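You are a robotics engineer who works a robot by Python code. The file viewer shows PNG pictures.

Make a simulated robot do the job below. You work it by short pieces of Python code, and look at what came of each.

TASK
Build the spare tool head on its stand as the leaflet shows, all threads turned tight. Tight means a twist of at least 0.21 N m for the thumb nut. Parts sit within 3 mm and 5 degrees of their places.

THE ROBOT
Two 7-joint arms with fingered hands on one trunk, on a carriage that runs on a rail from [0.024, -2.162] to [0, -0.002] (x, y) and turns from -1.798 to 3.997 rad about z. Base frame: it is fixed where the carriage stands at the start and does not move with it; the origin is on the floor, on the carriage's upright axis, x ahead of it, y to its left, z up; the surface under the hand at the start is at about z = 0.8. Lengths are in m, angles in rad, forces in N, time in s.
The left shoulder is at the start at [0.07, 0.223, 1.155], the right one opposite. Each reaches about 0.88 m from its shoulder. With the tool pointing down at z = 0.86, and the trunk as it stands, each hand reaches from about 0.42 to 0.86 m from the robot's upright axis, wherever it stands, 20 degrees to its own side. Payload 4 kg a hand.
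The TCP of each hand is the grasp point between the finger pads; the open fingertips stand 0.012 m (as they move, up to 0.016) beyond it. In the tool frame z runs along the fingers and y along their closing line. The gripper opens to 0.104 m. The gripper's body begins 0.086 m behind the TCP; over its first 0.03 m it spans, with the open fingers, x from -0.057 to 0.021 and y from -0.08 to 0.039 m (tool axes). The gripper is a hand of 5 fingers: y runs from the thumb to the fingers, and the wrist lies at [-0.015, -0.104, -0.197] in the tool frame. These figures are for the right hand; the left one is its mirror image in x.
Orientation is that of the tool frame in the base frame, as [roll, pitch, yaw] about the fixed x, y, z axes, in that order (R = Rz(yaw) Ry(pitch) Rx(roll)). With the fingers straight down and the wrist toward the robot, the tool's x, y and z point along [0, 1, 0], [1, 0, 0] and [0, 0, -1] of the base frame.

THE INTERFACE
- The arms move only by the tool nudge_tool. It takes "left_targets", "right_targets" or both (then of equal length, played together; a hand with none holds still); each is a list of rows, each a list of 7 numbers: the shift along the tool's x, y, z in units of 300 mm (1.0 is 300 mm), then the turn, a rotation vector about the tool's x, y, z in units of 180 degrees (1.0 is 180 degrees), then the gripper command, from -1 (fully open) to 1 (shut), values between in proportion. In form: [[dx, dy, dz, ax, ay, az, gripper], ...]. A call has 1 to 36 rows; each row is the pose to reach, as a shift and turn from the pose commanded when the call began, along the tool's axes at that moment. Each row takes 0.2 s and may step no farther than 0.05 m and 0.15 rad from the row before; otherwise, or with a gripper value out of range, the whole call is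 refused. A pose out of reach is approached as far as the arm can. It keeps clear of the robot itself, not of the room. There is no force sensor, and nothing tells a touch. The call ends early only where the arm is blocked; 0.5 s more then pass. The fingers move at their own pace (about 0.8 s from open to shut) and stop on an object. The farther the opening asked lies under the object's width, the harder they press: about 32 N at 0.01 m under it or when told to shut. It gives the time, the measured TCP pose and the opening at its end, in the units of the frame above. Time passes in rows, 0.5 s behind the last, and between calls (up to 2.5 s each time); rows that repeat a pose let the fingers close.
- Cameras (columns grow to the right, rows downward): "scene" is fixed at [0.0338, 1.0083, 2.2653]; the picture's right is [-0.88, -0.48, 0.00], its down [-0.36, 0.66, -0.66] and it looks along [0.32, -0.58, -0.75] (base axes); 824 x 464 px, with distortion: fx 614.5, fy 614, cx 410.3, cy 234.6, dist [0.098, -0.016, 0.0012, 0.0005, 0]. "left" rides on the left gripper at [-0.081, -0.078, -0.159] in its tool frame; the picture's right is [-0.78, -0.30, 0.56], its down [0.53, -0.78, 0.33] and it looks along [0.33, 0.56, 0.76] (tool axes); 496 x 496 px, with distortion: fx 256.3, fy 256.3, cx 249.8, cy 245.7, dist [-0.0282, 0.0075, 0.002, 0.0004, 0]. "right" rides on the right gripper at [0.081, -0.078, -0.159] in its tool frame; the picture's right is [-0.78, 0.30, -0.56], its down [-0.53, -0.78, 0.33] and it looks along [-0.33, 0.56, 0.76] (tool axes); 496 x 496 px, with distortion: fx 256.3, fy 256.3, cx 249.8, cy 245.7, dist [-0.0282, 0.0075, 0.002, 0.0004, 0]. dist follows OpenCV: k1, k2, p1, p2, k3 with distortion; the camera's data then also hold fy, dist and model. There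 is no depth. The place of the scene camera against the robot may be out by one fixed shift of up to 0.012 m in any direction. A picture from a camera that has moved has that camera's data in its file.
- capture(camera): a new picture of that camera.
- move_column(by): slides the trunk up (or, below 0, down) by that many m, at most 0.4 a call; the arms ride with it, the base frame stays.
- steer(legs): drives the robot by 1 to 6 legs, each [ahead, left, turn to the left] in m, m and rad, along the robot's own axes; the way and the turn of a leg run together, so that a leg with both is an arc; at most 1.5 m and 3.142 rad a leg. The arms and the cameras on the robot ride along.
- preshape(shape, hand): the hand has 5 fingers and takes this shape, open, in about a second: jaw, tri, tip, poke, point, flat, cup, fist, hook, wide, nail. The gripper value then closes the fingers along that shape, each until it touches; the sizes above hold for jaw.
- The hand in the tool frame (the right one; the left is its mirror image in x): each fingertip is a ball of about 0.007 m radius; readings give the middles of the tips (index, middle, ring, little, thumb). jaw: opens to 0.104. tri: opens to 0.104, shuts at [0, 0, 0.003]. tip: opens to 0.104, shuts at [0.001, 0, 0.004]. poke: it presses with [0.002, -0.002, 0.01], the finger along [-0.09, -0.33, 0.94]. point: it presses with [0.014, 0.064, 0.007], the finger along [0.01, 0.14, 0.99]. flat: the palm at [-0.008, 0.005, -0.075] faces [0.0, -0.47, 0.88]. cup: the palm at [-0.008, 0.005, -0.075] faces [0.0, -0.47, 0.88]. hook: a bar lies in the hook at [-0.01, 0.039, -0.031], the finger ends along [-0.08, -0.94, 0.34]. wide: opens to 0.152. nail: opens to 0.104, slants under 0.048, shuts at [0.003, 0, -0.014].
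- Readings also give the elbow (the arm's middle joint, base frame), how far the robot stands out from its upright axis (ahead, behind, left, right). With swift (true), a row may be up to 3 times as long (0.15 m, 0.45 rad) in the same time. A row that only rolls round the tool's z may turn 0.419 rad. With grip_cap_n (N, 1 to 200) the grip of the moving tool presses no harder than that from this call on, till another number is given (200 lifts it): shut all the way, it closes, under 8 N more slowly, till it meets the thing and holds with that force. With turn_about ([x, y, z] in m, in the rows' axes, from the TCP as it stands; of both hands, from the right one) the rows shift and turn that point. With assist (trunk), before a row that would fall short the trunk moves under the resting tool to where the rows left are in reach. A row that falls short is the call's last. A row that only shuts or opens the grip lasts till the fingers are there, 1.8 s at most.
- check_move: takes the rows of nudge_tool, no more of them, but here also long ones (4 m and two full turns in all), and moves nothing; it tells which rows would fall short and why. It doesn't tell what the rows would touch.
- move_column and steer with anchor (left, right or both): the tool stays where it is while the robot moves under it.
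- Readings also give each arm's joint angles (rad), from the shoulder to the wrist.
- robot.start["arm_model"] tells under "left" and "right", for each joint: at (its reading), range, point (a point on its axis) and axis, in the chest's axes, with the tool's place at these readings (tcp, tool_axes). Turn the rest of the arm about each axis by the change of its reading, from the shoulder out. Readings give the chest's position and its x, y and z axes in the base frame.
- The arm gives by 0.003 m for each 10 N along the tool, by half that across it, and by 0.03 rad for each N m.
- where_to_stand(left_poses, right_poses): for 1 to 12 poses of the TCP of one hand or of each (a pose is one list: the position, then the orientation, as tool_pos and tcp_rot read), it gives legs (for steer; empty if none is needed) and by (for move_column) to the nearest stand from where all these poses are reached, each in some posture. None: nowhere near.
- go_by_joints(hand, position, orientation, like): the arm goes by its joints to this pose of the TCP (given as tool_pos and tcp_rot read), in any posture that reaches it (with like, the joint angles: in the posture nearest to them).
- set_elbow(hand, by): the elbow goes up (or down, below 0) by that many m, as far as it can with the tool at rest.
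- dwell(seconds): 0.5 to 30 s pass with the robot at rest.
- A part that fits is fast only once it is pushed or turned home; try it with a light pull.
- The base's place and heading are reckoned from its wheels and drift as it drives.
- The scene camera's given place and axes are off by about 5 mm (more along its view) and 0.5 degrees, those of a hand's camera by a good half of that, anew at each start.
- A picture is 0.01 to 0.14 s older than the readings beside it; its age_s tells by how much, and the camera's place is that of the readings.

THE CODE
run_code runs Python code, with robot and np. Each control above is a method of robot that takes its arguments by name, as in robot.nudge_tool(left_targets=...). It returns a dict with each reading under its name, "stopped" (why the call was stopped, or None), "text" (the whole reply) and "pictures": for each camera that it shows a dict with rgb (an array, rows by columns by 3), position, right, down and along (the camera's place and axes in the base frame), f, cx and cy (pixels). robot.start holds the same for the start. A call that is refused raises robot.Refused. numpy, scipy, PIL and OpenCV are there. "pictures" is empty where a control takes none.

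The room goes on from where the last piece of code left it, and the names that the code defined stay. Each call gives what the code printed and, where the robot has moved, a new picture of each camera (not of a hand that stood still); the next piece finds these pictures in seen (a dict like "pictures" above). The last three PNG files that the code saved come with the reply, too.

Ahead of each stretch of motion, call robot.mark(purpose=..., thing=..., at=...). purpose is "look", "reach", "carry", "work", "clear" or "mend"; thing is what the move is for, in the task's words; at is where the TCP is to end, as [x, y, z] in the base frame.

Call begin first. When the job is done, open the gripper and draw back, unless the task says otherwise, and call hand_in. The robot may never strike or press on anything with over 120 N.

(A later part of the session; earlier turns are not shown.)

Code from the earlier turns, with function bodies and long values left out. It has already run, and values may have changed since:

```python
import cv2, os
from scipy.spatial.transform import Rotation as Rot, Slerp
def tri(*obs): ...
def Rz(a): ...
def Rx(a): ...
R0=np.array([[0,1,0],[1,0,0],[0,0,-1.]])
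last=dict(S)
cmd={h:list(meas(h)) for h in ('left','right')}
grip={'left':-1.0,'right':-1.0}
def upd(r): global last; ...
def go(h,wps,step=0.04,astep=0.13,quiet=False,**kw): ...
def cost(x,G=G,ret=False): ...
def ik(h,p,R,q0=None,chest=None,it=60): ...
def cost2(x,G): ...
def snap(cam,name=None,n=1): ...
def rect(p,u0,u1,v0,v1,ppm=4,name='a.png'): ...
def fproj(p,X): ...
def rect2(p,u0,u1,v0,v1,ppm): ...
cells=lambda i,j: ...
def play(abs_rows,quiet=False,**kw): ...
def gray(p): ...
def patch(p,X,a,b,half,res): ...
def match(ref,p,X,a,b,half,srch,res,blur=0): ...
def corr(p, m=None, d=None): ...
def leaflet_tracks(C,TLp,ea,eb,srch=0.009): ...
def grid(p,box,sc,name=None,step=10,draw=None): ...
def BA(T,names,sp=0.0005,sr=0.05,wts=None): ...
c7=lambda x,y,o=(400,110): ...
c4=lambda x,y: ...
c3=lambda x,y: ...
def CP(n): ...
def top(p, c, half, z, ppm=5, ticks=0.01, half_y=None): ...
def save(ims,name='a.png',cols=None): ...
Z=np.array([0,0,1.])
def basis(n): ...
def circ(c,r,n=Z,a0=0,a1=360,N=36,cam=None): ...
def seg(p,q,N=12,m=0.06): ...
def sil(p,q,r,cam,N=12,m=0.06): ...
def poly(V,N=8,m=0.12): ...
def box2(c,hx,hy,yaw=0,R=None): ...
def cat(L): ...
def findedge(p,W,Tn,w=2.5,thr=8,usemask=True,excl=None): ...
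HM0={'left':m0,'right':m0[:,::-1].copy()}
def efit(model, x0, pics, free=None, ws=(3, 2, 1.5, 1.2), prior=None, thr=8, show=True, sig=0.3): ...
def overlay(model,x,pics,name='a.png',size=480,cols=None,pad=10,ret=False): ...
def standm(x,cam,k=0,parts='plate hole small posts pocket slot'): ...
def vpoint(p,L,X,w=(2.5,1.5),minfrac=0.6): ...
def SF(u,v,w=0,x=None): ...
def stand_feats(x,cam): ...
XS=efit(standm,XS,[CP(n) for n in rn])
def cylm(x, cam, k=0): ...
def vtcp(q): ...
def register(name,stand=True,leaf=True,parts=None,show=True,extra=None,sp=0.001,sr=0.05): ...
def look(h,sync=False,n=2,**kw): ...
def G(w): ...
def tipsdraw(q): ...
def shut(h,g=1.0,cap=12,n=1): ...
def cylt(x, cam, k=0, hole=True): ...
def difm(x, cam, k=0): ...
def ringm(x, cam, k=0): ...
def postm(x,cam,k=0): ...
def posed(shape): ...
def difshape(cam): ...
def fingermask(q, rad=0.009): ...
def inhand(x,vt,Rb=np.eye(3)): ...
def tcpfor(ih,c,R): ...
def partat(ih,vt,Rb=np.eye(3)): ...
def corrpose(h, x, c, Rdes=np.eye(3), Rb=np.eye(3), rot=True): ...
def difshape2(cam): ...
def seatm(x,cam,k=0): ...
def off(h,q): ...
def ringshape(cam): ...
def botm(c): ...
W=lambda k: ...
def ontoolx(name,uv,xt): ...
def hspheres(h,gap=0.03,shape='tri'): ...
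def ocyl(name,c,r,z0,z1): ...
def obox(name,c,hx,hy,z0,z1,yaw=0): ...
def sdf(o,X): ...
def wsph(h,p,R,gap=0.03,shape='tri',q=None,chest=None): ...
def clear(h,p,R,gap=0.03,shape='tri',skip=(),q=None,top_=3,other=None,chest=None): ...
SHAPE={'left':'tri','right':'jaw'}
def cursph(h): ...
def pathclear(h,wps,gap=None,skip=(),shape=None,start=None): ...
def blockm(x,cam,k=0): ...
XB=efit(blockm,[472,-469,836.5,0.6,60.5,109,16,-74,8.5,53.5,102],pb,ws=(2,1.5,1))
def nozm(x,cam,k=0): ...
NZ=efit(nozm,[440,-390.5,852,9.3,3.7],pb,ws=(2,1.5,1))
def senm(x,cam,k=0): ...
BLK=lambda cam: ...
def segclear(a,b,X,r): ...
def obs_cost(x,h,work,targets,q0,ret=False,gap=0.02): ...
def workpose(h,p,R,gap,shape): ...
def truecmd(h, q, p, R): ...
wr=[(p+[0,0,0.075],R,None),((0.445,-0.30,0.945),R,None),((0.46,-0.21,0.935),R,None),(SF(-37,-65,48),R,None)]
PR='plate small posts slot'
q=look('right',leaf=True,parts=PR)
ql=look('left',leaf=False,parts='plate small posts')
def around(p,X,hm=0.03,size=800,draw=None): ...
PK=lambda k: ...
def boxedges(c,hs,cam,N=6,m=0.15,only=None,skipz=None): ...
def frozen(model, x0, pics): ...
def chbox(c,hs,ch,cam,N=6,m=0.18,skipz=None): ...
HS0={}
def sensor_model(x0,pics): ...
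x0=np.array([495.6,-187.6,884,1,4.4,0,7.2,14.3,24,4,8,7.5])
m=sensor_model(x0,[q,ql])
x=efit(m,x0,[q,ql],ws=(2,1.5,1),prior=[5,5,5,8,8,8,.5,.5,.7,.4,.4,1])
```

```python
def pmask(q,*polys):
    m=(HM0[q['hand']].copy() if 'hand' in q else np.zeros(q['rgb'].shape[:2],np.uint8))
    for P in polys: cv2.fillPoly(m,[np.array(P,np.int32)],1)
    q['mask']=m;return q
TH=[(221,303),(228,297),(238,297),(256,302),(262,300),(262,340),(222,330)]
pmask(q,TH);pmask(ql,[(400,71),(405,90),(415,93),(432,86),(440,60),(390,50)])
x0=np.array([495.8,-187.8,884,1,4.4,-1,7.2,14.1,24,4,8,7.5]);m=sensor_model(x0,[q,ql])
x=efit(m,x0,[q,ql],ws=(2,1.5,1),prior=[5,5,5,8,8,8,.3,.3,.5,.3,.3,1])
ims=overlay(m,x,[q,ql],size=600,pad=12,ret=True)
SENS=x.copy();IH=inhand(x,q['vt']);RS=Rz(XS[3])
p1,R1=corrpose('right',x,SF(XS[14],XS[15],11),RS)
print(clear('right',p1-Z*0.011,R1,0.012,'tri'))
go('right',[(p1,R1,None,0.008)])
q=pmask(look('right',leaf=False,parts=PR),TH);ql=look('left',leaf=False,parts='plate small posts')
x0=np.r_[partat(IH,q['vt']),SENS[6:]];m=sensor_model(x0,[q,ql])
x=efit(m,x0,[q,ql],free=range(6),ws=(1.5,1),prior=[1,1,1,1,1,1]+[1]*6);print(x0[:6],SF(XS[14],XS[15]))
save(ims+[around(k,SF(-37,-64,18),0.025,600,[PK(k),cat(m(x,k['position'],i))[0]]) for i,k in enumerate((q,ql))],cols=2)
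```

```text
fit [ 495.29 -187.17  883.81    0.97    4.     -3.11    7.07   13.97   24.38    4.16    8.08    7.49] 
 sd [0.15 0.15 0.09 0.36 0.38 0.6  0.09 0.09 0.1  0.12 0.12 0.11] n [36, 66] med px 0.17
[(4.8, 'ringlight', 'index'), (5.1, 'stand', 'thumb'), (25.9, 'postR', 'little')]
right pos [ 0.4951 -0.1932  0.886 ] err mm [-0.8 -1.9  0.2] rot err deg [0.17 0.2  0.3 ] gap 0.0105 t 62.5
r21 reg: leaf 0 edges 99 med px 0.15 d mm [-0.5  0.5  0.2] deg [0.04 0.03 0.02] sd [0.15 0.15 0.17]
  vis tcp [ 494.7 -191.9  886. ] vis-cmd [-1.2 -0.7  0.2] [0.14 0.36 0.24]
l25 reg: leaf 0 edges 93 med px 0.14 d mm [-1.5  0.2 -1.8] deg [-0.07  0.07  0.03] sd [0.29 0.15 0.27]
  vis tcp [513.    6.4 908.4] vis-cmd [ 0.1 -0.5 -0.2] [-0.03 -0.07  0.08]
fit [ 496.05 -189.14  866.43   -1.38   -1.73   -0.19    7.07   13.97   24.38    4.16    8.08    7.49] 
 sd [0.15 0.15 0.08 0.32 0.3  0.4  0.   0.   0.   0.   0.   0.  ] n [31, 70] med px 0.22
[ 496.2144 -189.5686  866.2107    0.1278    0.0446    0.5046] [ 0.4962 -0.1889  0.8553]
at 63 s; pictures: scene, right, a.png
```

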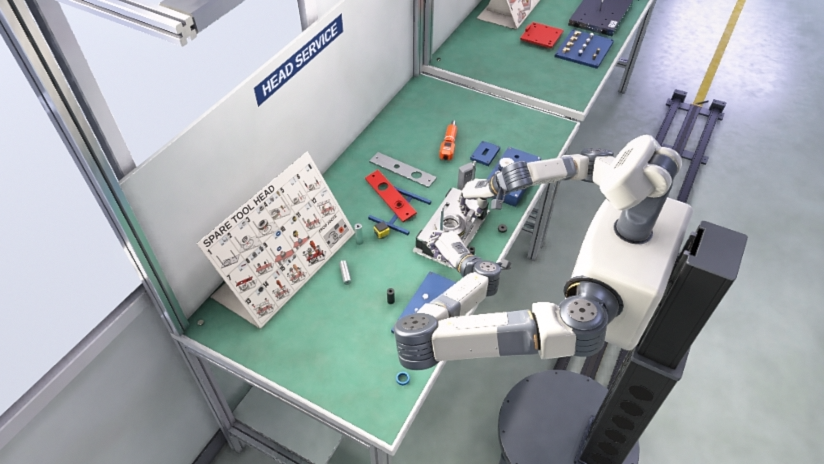

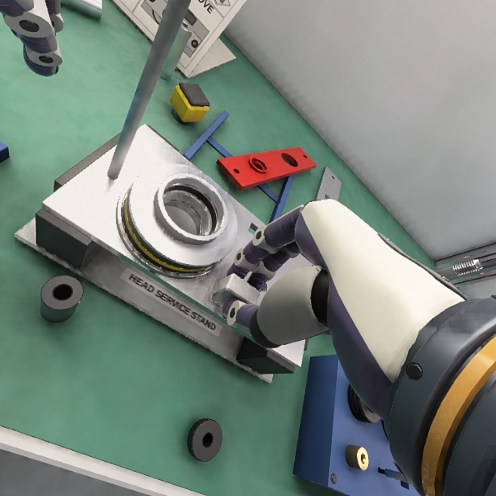

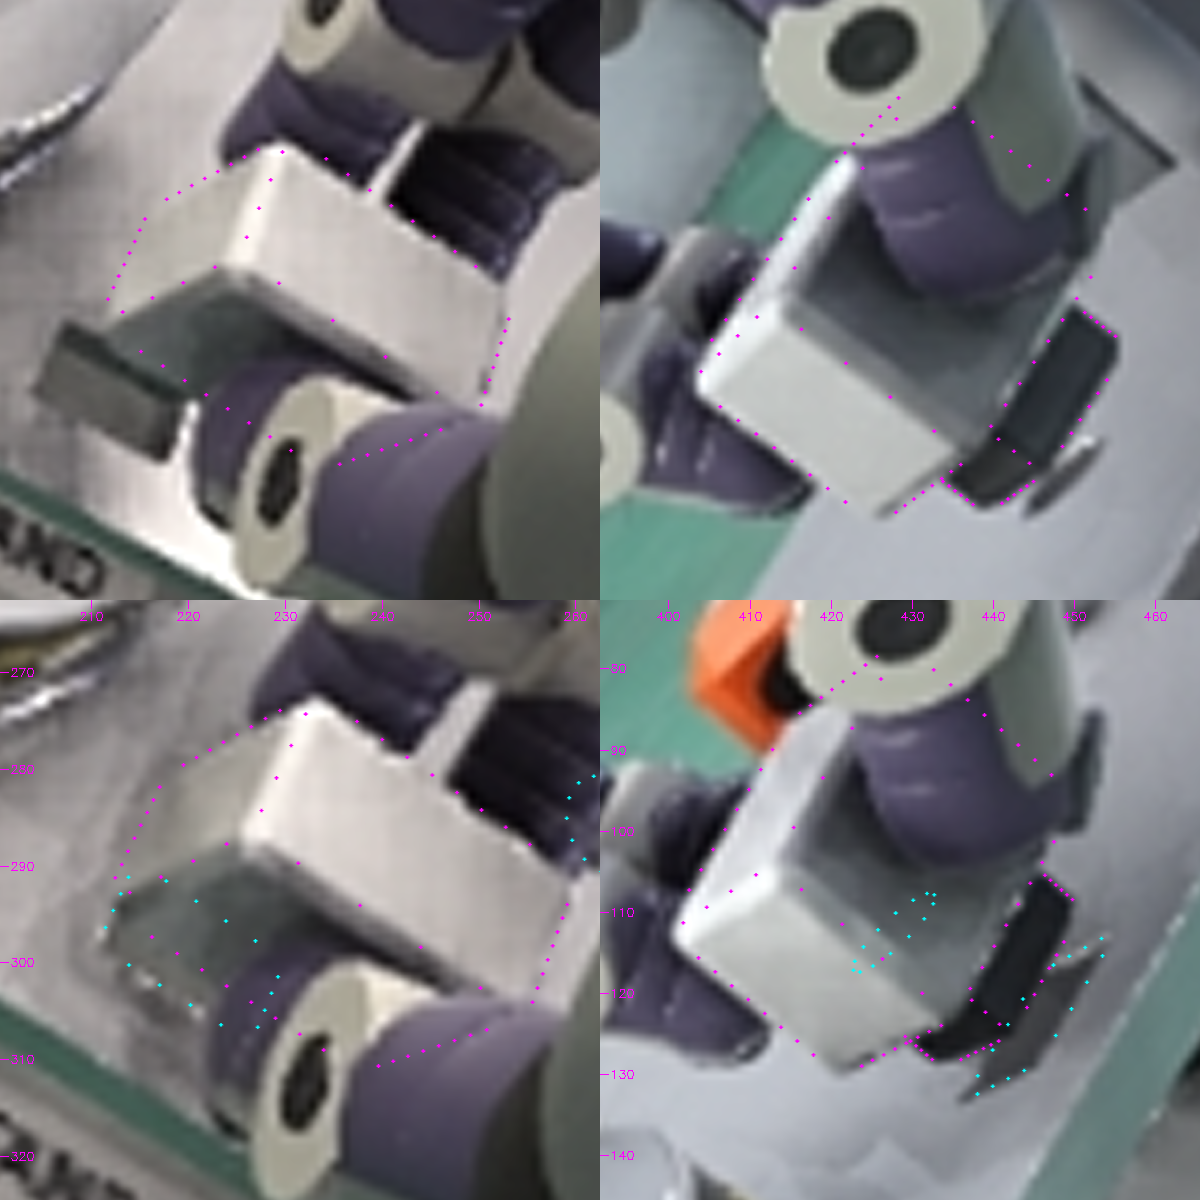

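```python
nn=['r0','r1','r2','r4','r11','r15','l15','l16','l21','l22','l23','l24']
for it in range(2):
    for n in nn: register(n,leaf=n[0]=='r',parts='plate small posts pocket slot',show=it==1)
    mm=lambda x,cam,k:standm(x,cam,k,'plate small posts pocket slot'+(' hole' if k<4 else ''))
    XS2=efit(mm,XS,[CP(n) for n in nn],ws=(1.5,1.2));print((XS2-XS).round(2));XS=XS2
ql=register('l25',leaf=False,parts='plate small posts pocket');q2=register('r21',leaf=False,parts=PR);q2['vt']=vtcp(q2);q=pmask(q2,TH)
x0=np.r_[partat(IH,q['vt']),SENS[6:]];m=sensor_model(x0,[q,ql])
x=efit(m,x0,[q,ql],free=range(6),ws=(1.5,1),prior=[1,1,1,1,1,1]+[1]*6);print(SF(XS[14],XS[15]))
save([around(CP('l24'),SF(-37,-64,0),0.012,600,[PK(ql)]),around(ql,SF(-37,-64,3),0.012,600,[PK(ql),cat(m(x,ql['position'],1))[0]]),around(CP('r20'),SF(-37,-64,0),0.014,600,[PK(ql)])])
```

```text
fit [ 532.55 -124.43  855.28    0.54  -50.03   70.23   78.05 -166.14   20.9  -100.15    5.28   62.1  -150.33    3.95  -37.08  -64.11    4.46    8.47   52.16
  -80.04    6.32   18.46    0.15    0.  ] 
 sd [0.03 0.06 0.03 0.01 0.03 0.04 0.07 0.06 0.04 0.07 0.03 0.07 0.07 0.01 0.04 0.06 0.03 0.03 0.05 0.07 0.04 0.04 0.06 0.05] n [225, 192, 223, 229, 193, 191, 127, 122, 123, 118, 159, 141] med px 0.12
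[ 0.03  0.03 -0.01 -0.04  0.02  0.01 -0.06  0.01  0.03 -0.04  0.19  0.   -0.07  0.13 -0.08 -0.01  0.16  0.08  0.2  -0.09  0.14  0.1  -0.09 -0.05]
r0 reg: leaf 25 edges 188 med px 0.1 d mm [-0.1 -0.4  0.3] deg [-0.01  0.06  0.03] sd [0.24 0.23 0.29]
r1 reg: leaf 5 edges 155 med px 0.11 d mm [ 0.6 -0.1  0.5] deg [-0.   -0.02  0.01] sd [0.26 0.22 0.34]
r2 reg: leaf 9 edges 182 med px 0.12 d mm [-0.3  0.3 -0.3] deg [-0.01 -0.03  0.01] sd [0.2  0.19 0.3 ]
r4 reg: leaf 39 edges 190 med px 0.09 d mm [-0.1 -0.4  1. ] deg [ 0.01 -0.06 -0.01] sd [0.13 0.12 0.27]
r11 reg: leaf 39 edges 191 med px 0.11 d mm [0.4 1.1 0.4] deg [-0.07  0.01 -0.03] sd [0.13 0.13 0.27]
r15 reg: leaf 39 edges 189 med px 0.09 d mm [0.4 1.1 0.7] deg [-0.06 -0.02 -0.03] sd [0.13 0.12 0.26]
l15 reg: leaf 0 edges 124 med px 0.1 d mm [ 0.1 -0.7 -0.7] deg [-0.02  0.02 -0.01] sd [0.13 0.11 0.12]
l16 reg: leaf 0 edges 118 med px 0.11 d mm [-0.   0.1  1.2] deg [-0.04 -0.01  0.03] sd [0.12 0.11 0.12]
l21 reg: leaf 0 edges 118 med px 0.08 d mm [-1.2 -0.7  0.5] deg [-0.11  0.04  0.08] sd [0.13 0.12 0.13]
l22 reg: leaf 0 edges 117 med px 0.08 d mm [-0.2 -1.   0.2] deg [-0.04  0.    0.08] sd [0.12 0.11 0.12]
l23 reg: leaf 0 edges 159 med px 0.19 d mm [-0.7  0.4 -0.7] deg [-0.07  0.06  0.04] sd [0.22 0.13 0.2 ]
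l24 reg: leaf 0 edges 137 med px 0.18 d mm [-1.9  0.5 -1.3] deg [-0.01  0.08  0.01] sd [0.23 0.13 0.21]
fit [ 532.56 -124.43  855.27    0.52  -50.01   70.24   78.06 -166.12   20.9  -100.13    5.28   62.1  -150.31    3.95  -37.06  -64.1     4.46    8.47   52.17
  -80.03    6.32   18.46    0.14    0.  ] 
 sd [0.03 0.06 0.03 0.01 0.03 0.04 0.07 0.06 0.04 0.07 0.03 0.07 0.07 0.01 0.04 0.06 0.03 0.03 0.05 0.07 0.04 0.04 0.06 0.05] n [225, 192, 223, 230, 193, 192, 128, 122, 122, 118, 159, 141] med px 0.12
[ 0.01 -0.   -0.01 -0.01  0.02  0.01  0.01  0.02 -0.    0.01 -0.    0.    0.02  0.    0.02  0.01  0.   -0.    0.01  0.01 -0.   -0.   -0.01  0.  ]
l25 reg: leaf 0 edges 110 med px 0.14 d mm [-1.8  0.3 -1.5] deg [-0.04  0.07  0.04] sd [0.25 0.14 0.23]
r21 reg: leaf 0 edges 98 med px 0.12 d mm [-0.5  0.6  0.1] deg [ 0.04  0.02 -0.  ] sd [0.15 0.14 0.17]
fit [ 495.84 -189.1   866.53   -1.38   -1.44   -0.39    7.07   13.97   24.38    4.16    8.08    7.49] 
 sd [0.15 0.15 0.08 0.32 0.3  0.4  0.   0.   0.   0.   0.   0.  ] n [31, 71] med px 0.22
[ 0.4961 -0.1889  0.8553]
at 63 s; pictures: a.png
```

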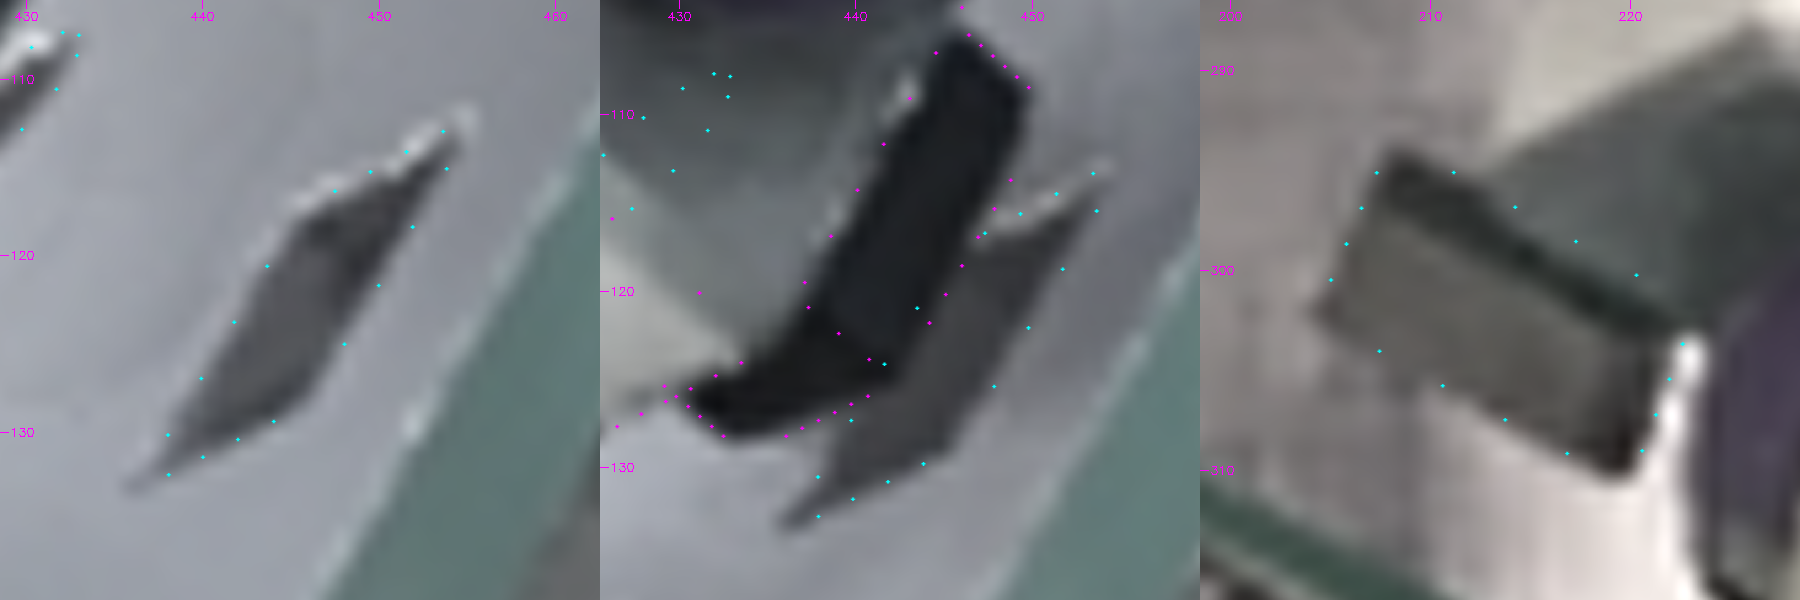

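```python
xx=x.copy();xx[3:6]=[-0.7,-0.7,0];xx[0]+=0.1;xx[1]-=0.1
robot.mark(purpose='work',thing='sensor of step 4, into its pocket',at=SF(-37,-66,19).tolist())
p1,R1=corrpose('right',xx,SF(XS[14],XS[15],9.5),RS);p2,R2=corrpose('right',xx,SF(XS[14],XS[15],-1.8),RS)
go('right',[(p1,R1,None),(p2,R2,None,0.003)])
q=pmask(look('right',leaf=False,parts=PR),TH);ql=look('left',leaf=False,parts='plate small posts')
x0=np.r_[partat(IH,q['vt']),SENS[6:]];print(x0[:6])
save([around(k,SF(-37,-64,12),0.028,800,[PK(k),cat(m(x0,k['position'],i))[0]]) for i,k in enumerate((q,ql))],cols=2)
```

```text
right pos [ 0.4952 -0.1926  0.8743] err mm [-1.1 -1.4  1.5] rot err deg [-0.2  -0.31  0.18] gap 0.0109 t 63.9
r22 reg: leaf 0 edges 95 med px 0.13 d mm [0.1 0.9 0.4] deg [0.06 0.04 0.02] sd [0.13 0.14 0.15]
  vis tcp [ 494.8 -191.3  874.4] vis-cmd [-1.5 -0.1  1.6] [-0.06 -0.26  0.05]
l26 reg: leaf 0 edges 96 med px 0.14 d mm [-1.5  0.2 -1.7] deg [-0.05  0.06  0.02] sd [0.31 0.17 0.3 ]
  vis tcp [513.2   6.6 908.4] vis-cmd [ 0.2 -0.4 -0.3] [-0.02 -0.08  0.07]
[ 496.3047 -188.7589  854.6295    0.6239    0.124     0.897 ]
at 64 s; pictures: scene, right, a.png
```

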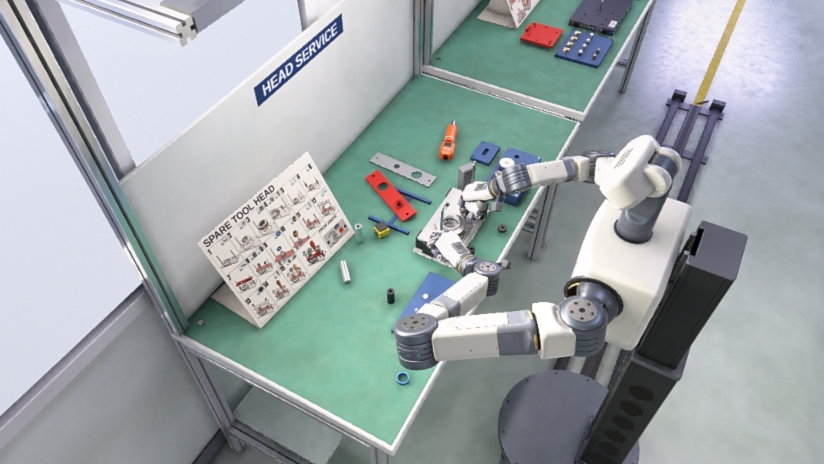

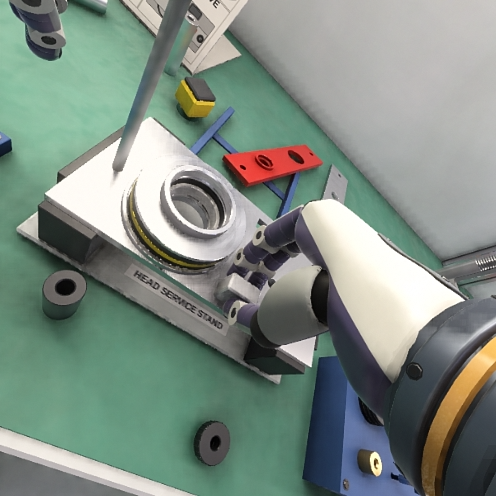

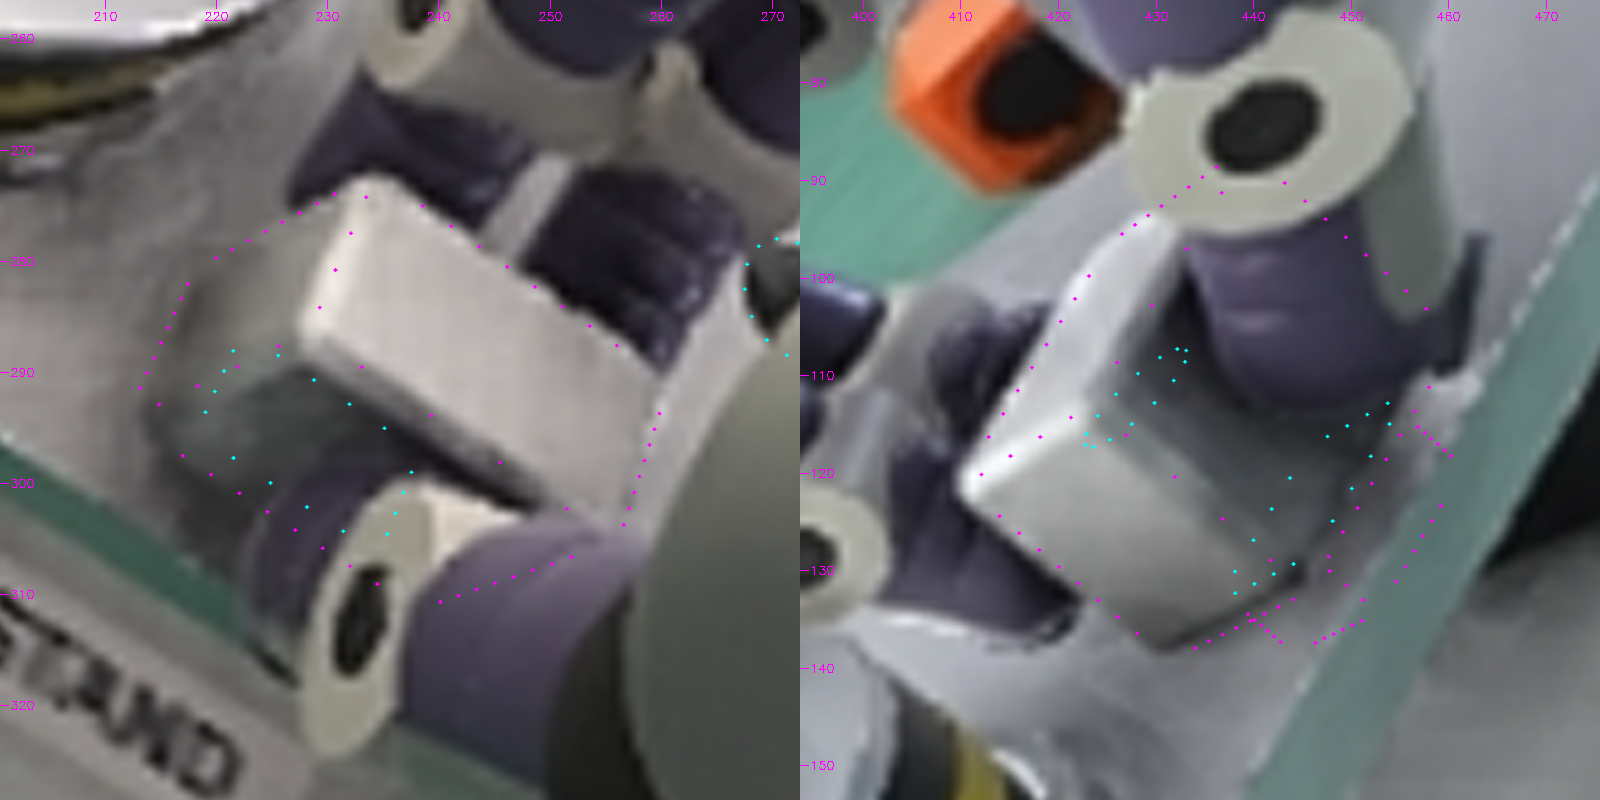

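```python
p,R=cmd['right']
robot.mark(purpose='clear',thing='sensor of step 4',at=[0.46,-0.21,0.93])
go('right',[(p+Z*0.0012,R,G(0.026))],quiet=True)
RN=Rx(-18)@R0
obox('sensor',SF(-37,-64),0.0075,0.014,0.855,0.88)
wr=[(p+[0,0,0.03],R,None),((0.46,-0.215,0.935),Rx(-4)@R0,None),((0.44,-0.32,0.94),Rx(-12)@R0,None),((0.44,-0.385,0.925),RN,None)]
pathclear('right',wr,skip=('sensor',))
robot.mark(purpose='reach',thing='brass nozzle of step 4',at=[0.44,-0.391,0.856])
go('right',wr,step=0.045)
upd(robot.preshape(shape='tip',hand='right'));SHAPE['right']='tip';grip['right']=-1
print(last['right_fingertips'])
q=look('right',leaf=False,parts='plate posts',extra=[BLK]);ql=look('left',leaf=False,parts='plate small posts')
x0=np.r_[SF(XS[14],XS[15])*1e3,0,0,0.5,SENS[6:]];m=sensor_model(x0,[ql])
save([around(ql,SF(-37,-64,12),0.028,700,[cat(m(x0,ql['position'],0))[0]]),around(q,(0.44,-0.391,0.85),0.04,700,[cat(nozm(NZ,0))[0]])])
```

```text
right path clearance [(3.0, 'ringlight', 'index', 0.0), (13.6, 'stand', 'thumb', 0.0), (22.1, 'postR', 'little', 0.17), (39.0, 'lenstop', 'index', 0.96), (46.4, 'bit', 'middle', 0.96)] ik err 0.0002 q end [ 0.47  1.46 -0.57  2.36  0.75 -1.35  0.81]
right pos [ 0.4425 -0.3865  0.9248] err mm [ 2.5 -1.5 -0.2] rot err deg [0.18 0.25 0.5 ] gap 0.026 t 66.7
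[[0.001, 0.0577, 0.0019], [-0.0091, -0.0035, -0.0441], [-0.0258, -0.0074, -0.0568], [-0.0369, -0.0074, -0.0613], [0.0001, -0.0591, 0.0024]]
r23 reg: leaf 0 edges 123 med px 0.13 d mm [0.1 3.2 0. ] deg [-0.02 -0.03  0.01] sd [0.19 0.14 0.2 ]
  vis tcp [ 440.5 -383.6  924.2] vis-cmd [ 0.5  1.4 -0.8] [0.13 0.2  0.3 ]
l27 reg: leaf 0 edges 128 med px 0.16 d mm [-2.   0.5 -1.2] deg [-0.    0.09 -0.03] sd [0.23 0.13 0.23]
  vis tcp [512.6   6.5 908.8] vis-cmd [-0.4 -0.4  0.1] [ 0.05 -0.04  0.02]
at 68 s; pictures: scene, right, a.png
```

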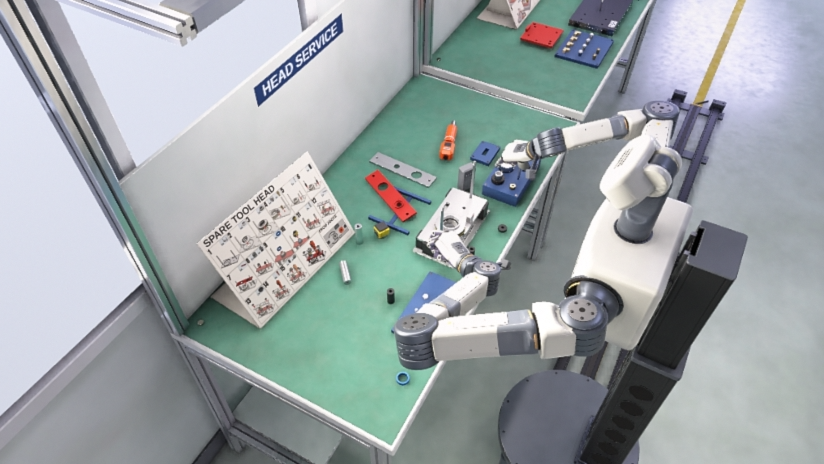

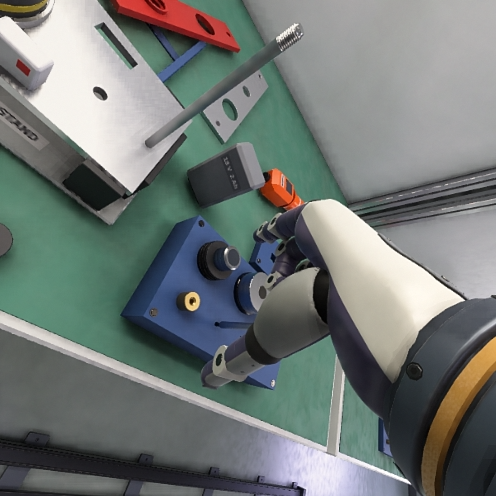

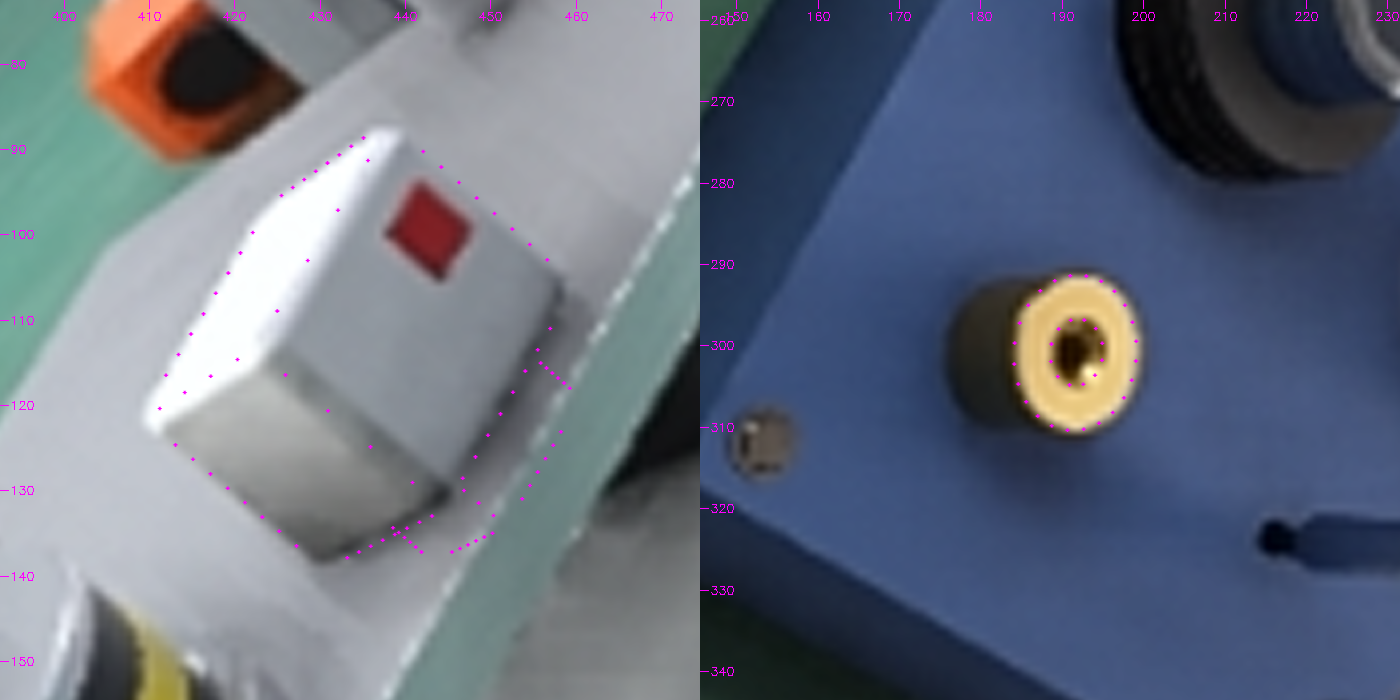

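```python
pb=[CP(n) for n in('r2','r3','r4','r16','r18','r19','r23','sc1')]
XB=efit(blockm,XB,pb,ws=(1.5,1))
def nozm2(x,cam,k=0):
    c=x[:3]/1e3;b=c-Z*x[5]/1e3;return [circ(c,x[3]/1e3,N=24),circ(c,x[4]/1e3,N=12),circ(b,x[6]/1e3,a0=-75,a1=75,N=12,cam=cam)]+sil(c,b,x[6]/1e3,cam,4,0.25)
pn=pb[3:7]
NZ2=efit(nozm2,np.r_[NZ,13.5,9],pn,ws=(1.5,1))
def bitm(x,cam,k=0):
    c=x[:3]/1e3;b=np.r_[x[3:5],842]/1e3;return [circ(c,x[5]/1e3,N=12)]+sil(c-Z*0.003,b+Z*0.008,x[5]/1e3,cam,14)
pbit=[pb[i] for i in(0,2,3,4,5)]
BT=efit(bitm,[440.5,-440.5,896.5,440.5,-441,3.2],pbit,ws=(1.5,1),thr=5)
save(overlay(nozm2,NZ2,pn,ret=True,size=450)+overlay(bitm,BT,pbit[1:],ret=True,size=450),cols=4)
```

```text
fit [ 470.98 -468.15  840.86    0.58   60.24  107.8    15.02  -72.68    8.47   53.18  100.47] 
 sd [0.06 0.05 0.1  0.02 0.04 0.06 0.08 0.09 0.05 0.06 0.07] n [108, 110, 87, 73, 64, 68, 65, 107] med px 0.1
fit [ 439.99 -390.76  854.97    8.77    3.93   14.65    8.62] 
 sd [0.05 0.02 0.11 0.03 0.04 0.24 0.05] n [54, 53, 53, 56] med px 0.12
fit [ 438.81 -439.57  899.13  439.78 -440.16    3.27] 
 sd [0.16 0.08 0.35 0.21 0.1  0.02] n [37, 36, 36, 37, 37] med px 0.08
at 68 s; pictures: a.png
```

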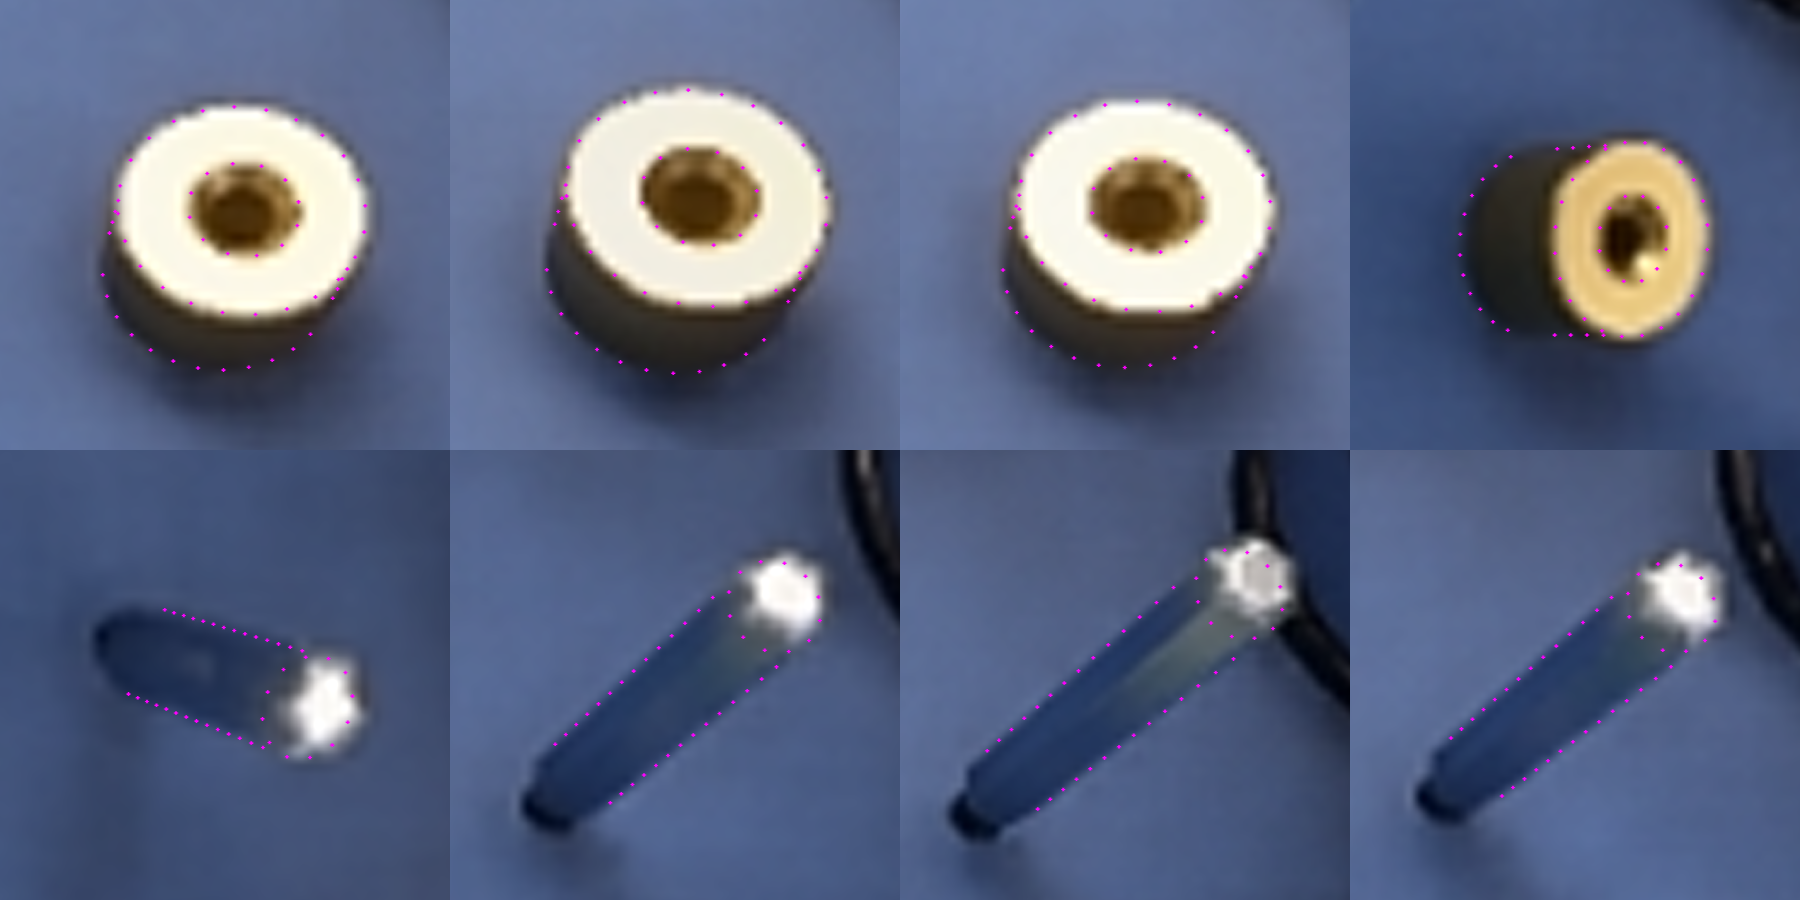

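```python
BALL=np.array([0.0004,0,0.0033])
pt=np.array([0.4400,-0.3908,0.8522])-RN@BALL
pg,Rg=truecmd('right',q,pt,RN)
ocyl('lens',(0.497,-0.399),0.02,0.84,0.852);ocyl('lenstop',(0.497,-0.399),0.012,0.84,0.876)
print(clear('right',pt,RN,0.028,'tip',top_=4))
go('right',[(pg+Z*0.045,Rg,G(0.04),0.012),(pg+Z*0.022,Rg,G(0.028),0.012),(pg,Rg,None,0.008)])
q=look('right',leaf=False,parts='plate posts',extra=[BLK]);v,Rv=q['vt'];print((v+q['tips']@Rv.T)[[0,4]],q['tips'][[0,1,4]])
around(q,(0.44,-0.391,0.85),0.04,800,tipsdraw(q)+[cat(nozm2(NZ2,q['position']))[0]]);save(around(q,(0.44,-0.391,0.85),0.04,800,tipsdraw(q)+[cat(nozm2(NZ2,q['position']))[0]]))
```

```text
[(0.9, 'block', 'index'), (2.7, 'nozzle', 'thumb'), (7.6, 'lens', 'index'), (7.9, 'lenstop', 'index')]
right pos [ 0.4396 -0.3937  0.8564] err mm [ 0.1 -2.2  0.1] rot err deg [-0.21  0.06  0.3 ] gap 0.0286 t 69.8
r24 reg: leaf 0 edges 105 med px 0.14 d mm [-0.   2.5 -1.7] deg [-0.03 -0.01  0.06] sd [0.15 0.11 0.16]
  vis tcp [ 438.8 -391.3  855.8] vis-cmd [-0.7  0.2 -0.5] [-0.09  0.12  0.17]
[[ 0.4586 -0.3929  0.8524]
 [ 0.4168 -0.3923  0.8526]] [[-0.0004  0.0198  0.0037]
 [-0.0094 -0.0037 -0.0465]
 [ 0.     -0.022   0.0033]]
at 70 s; pictures: scene, right, a.png
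```

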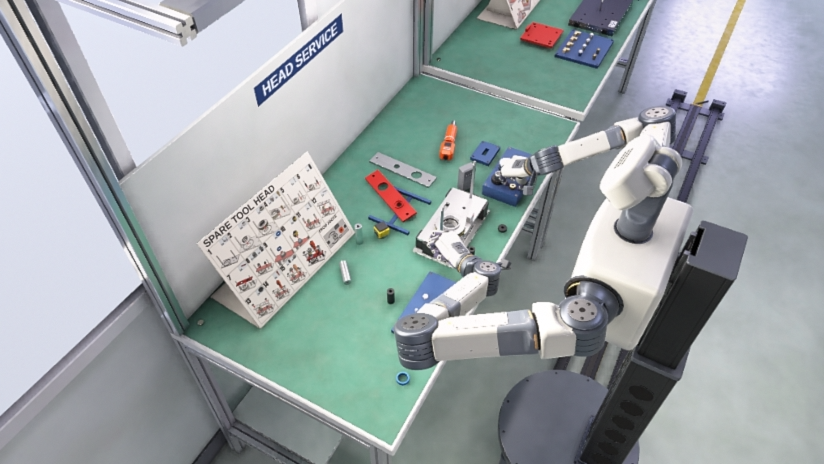

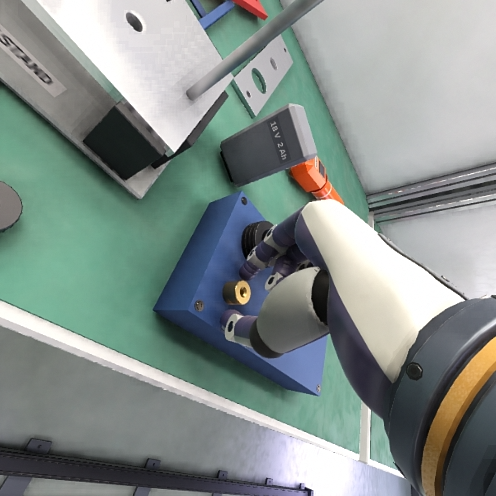

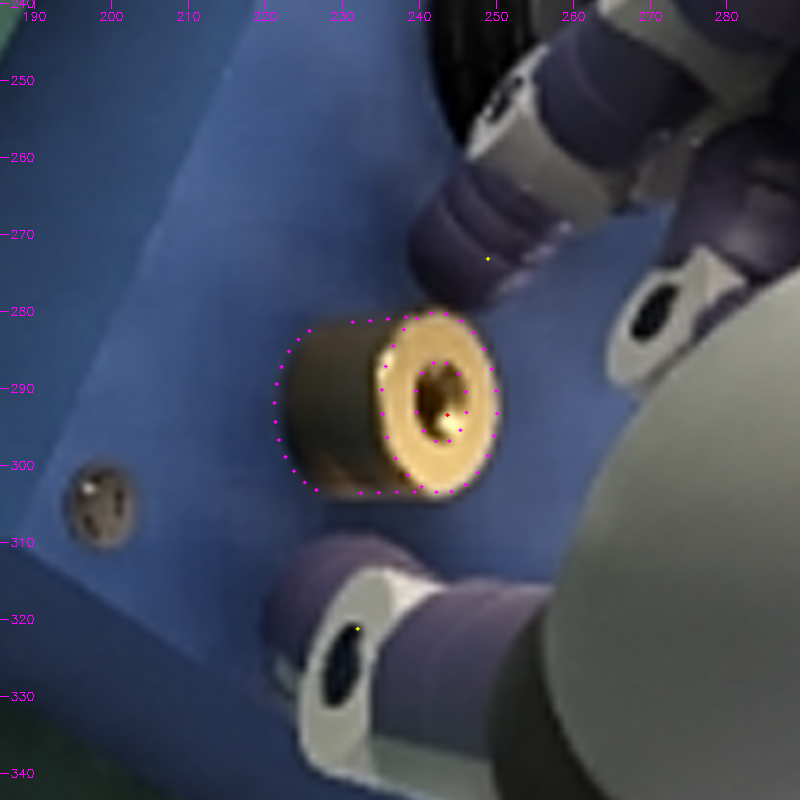

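```python
p,R=cmd['right']
go('right',[(p+[0.0013,0.0015,-0.0003],R,None)],quiet=True)
shut('right',1.0,9)
q=look('right',leaf=False,parts='plate posts',extra=[BLK]);v,Rv=q['vt'];print((v+q['tips']@Rv.T)[[0,4]])
ims=[around(q,(0.44,-0.391,0.85),0.035,700,tipsdraw(q)+[cat(nozm2(NZ2,q['position']))[0]])]
robot.mark(purpose='carry',thing='brass nozzle of step 4',at=SF(0,-100,15).tolist())
p,R=cmd['right']
go('right',[(p+Z*0.004,R,None),(p+Z*0.04,R,None,0.009)])
q=look('right',leaf=False,parts='plate posts',extra=[BLK]);v,Rv=q['vt'];print(q['tips'][[0,4]])
ims+=[around(q,v-Z*0.005,0.035,700,tipsdraw(q))]
save(ims)
```

```text
right pos [ 0.4398 -0.3915  0.8569] err mm [-1.  -1.5  0.9] rot err deg [-0.21  0.06  0.3 ] gap 0.0159 t 71.2
[[-0.0006, 0.0157, 0.0043], [-0.0094, -0.0037, -0.0465], [0.0, -0.0154, 0.0025]]
r25 reg: leaf 0 edges 107 med px 0.13 d mm [ 0.3  1.2 -0.2] deg [ 0.05 -0.03 -0.06] sd [0.15 0.11 0.17]
  vis tcp [ 439.3 -389.7  856.2] vis-cmd [-1.5  0.4  0.2] [-0.09  0.16  0.24]
[[ 0.455  -0.3916  0.8523]
 [ 0.4239 -0.3904  0.8538]]
right pos [ 0.441  -0.3908  0.8959] err mm [ 0.2 -0.8 -0.1] rot err deg [-0.21  0.17  0.32] gap 0.0127 t 72.7
r26 reg: leaf 0 edges 54 med px 0.14 d mm [-0.  -1.2 -0.6] deg [ 0.   -0.04  0.01] sd [0.17 0.18 0.23]
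  vis tcp [ 440.2 -393.6  895.6] vis-cmd [-0.5 -3.5 -0.4] [-0.16  0.23  0.21]
[[ 0.0001  0.0133  0.0034]
 [-0.0003 -0.0142  0.0033]]
at 73 s; pictures: scene, right, a.png
```

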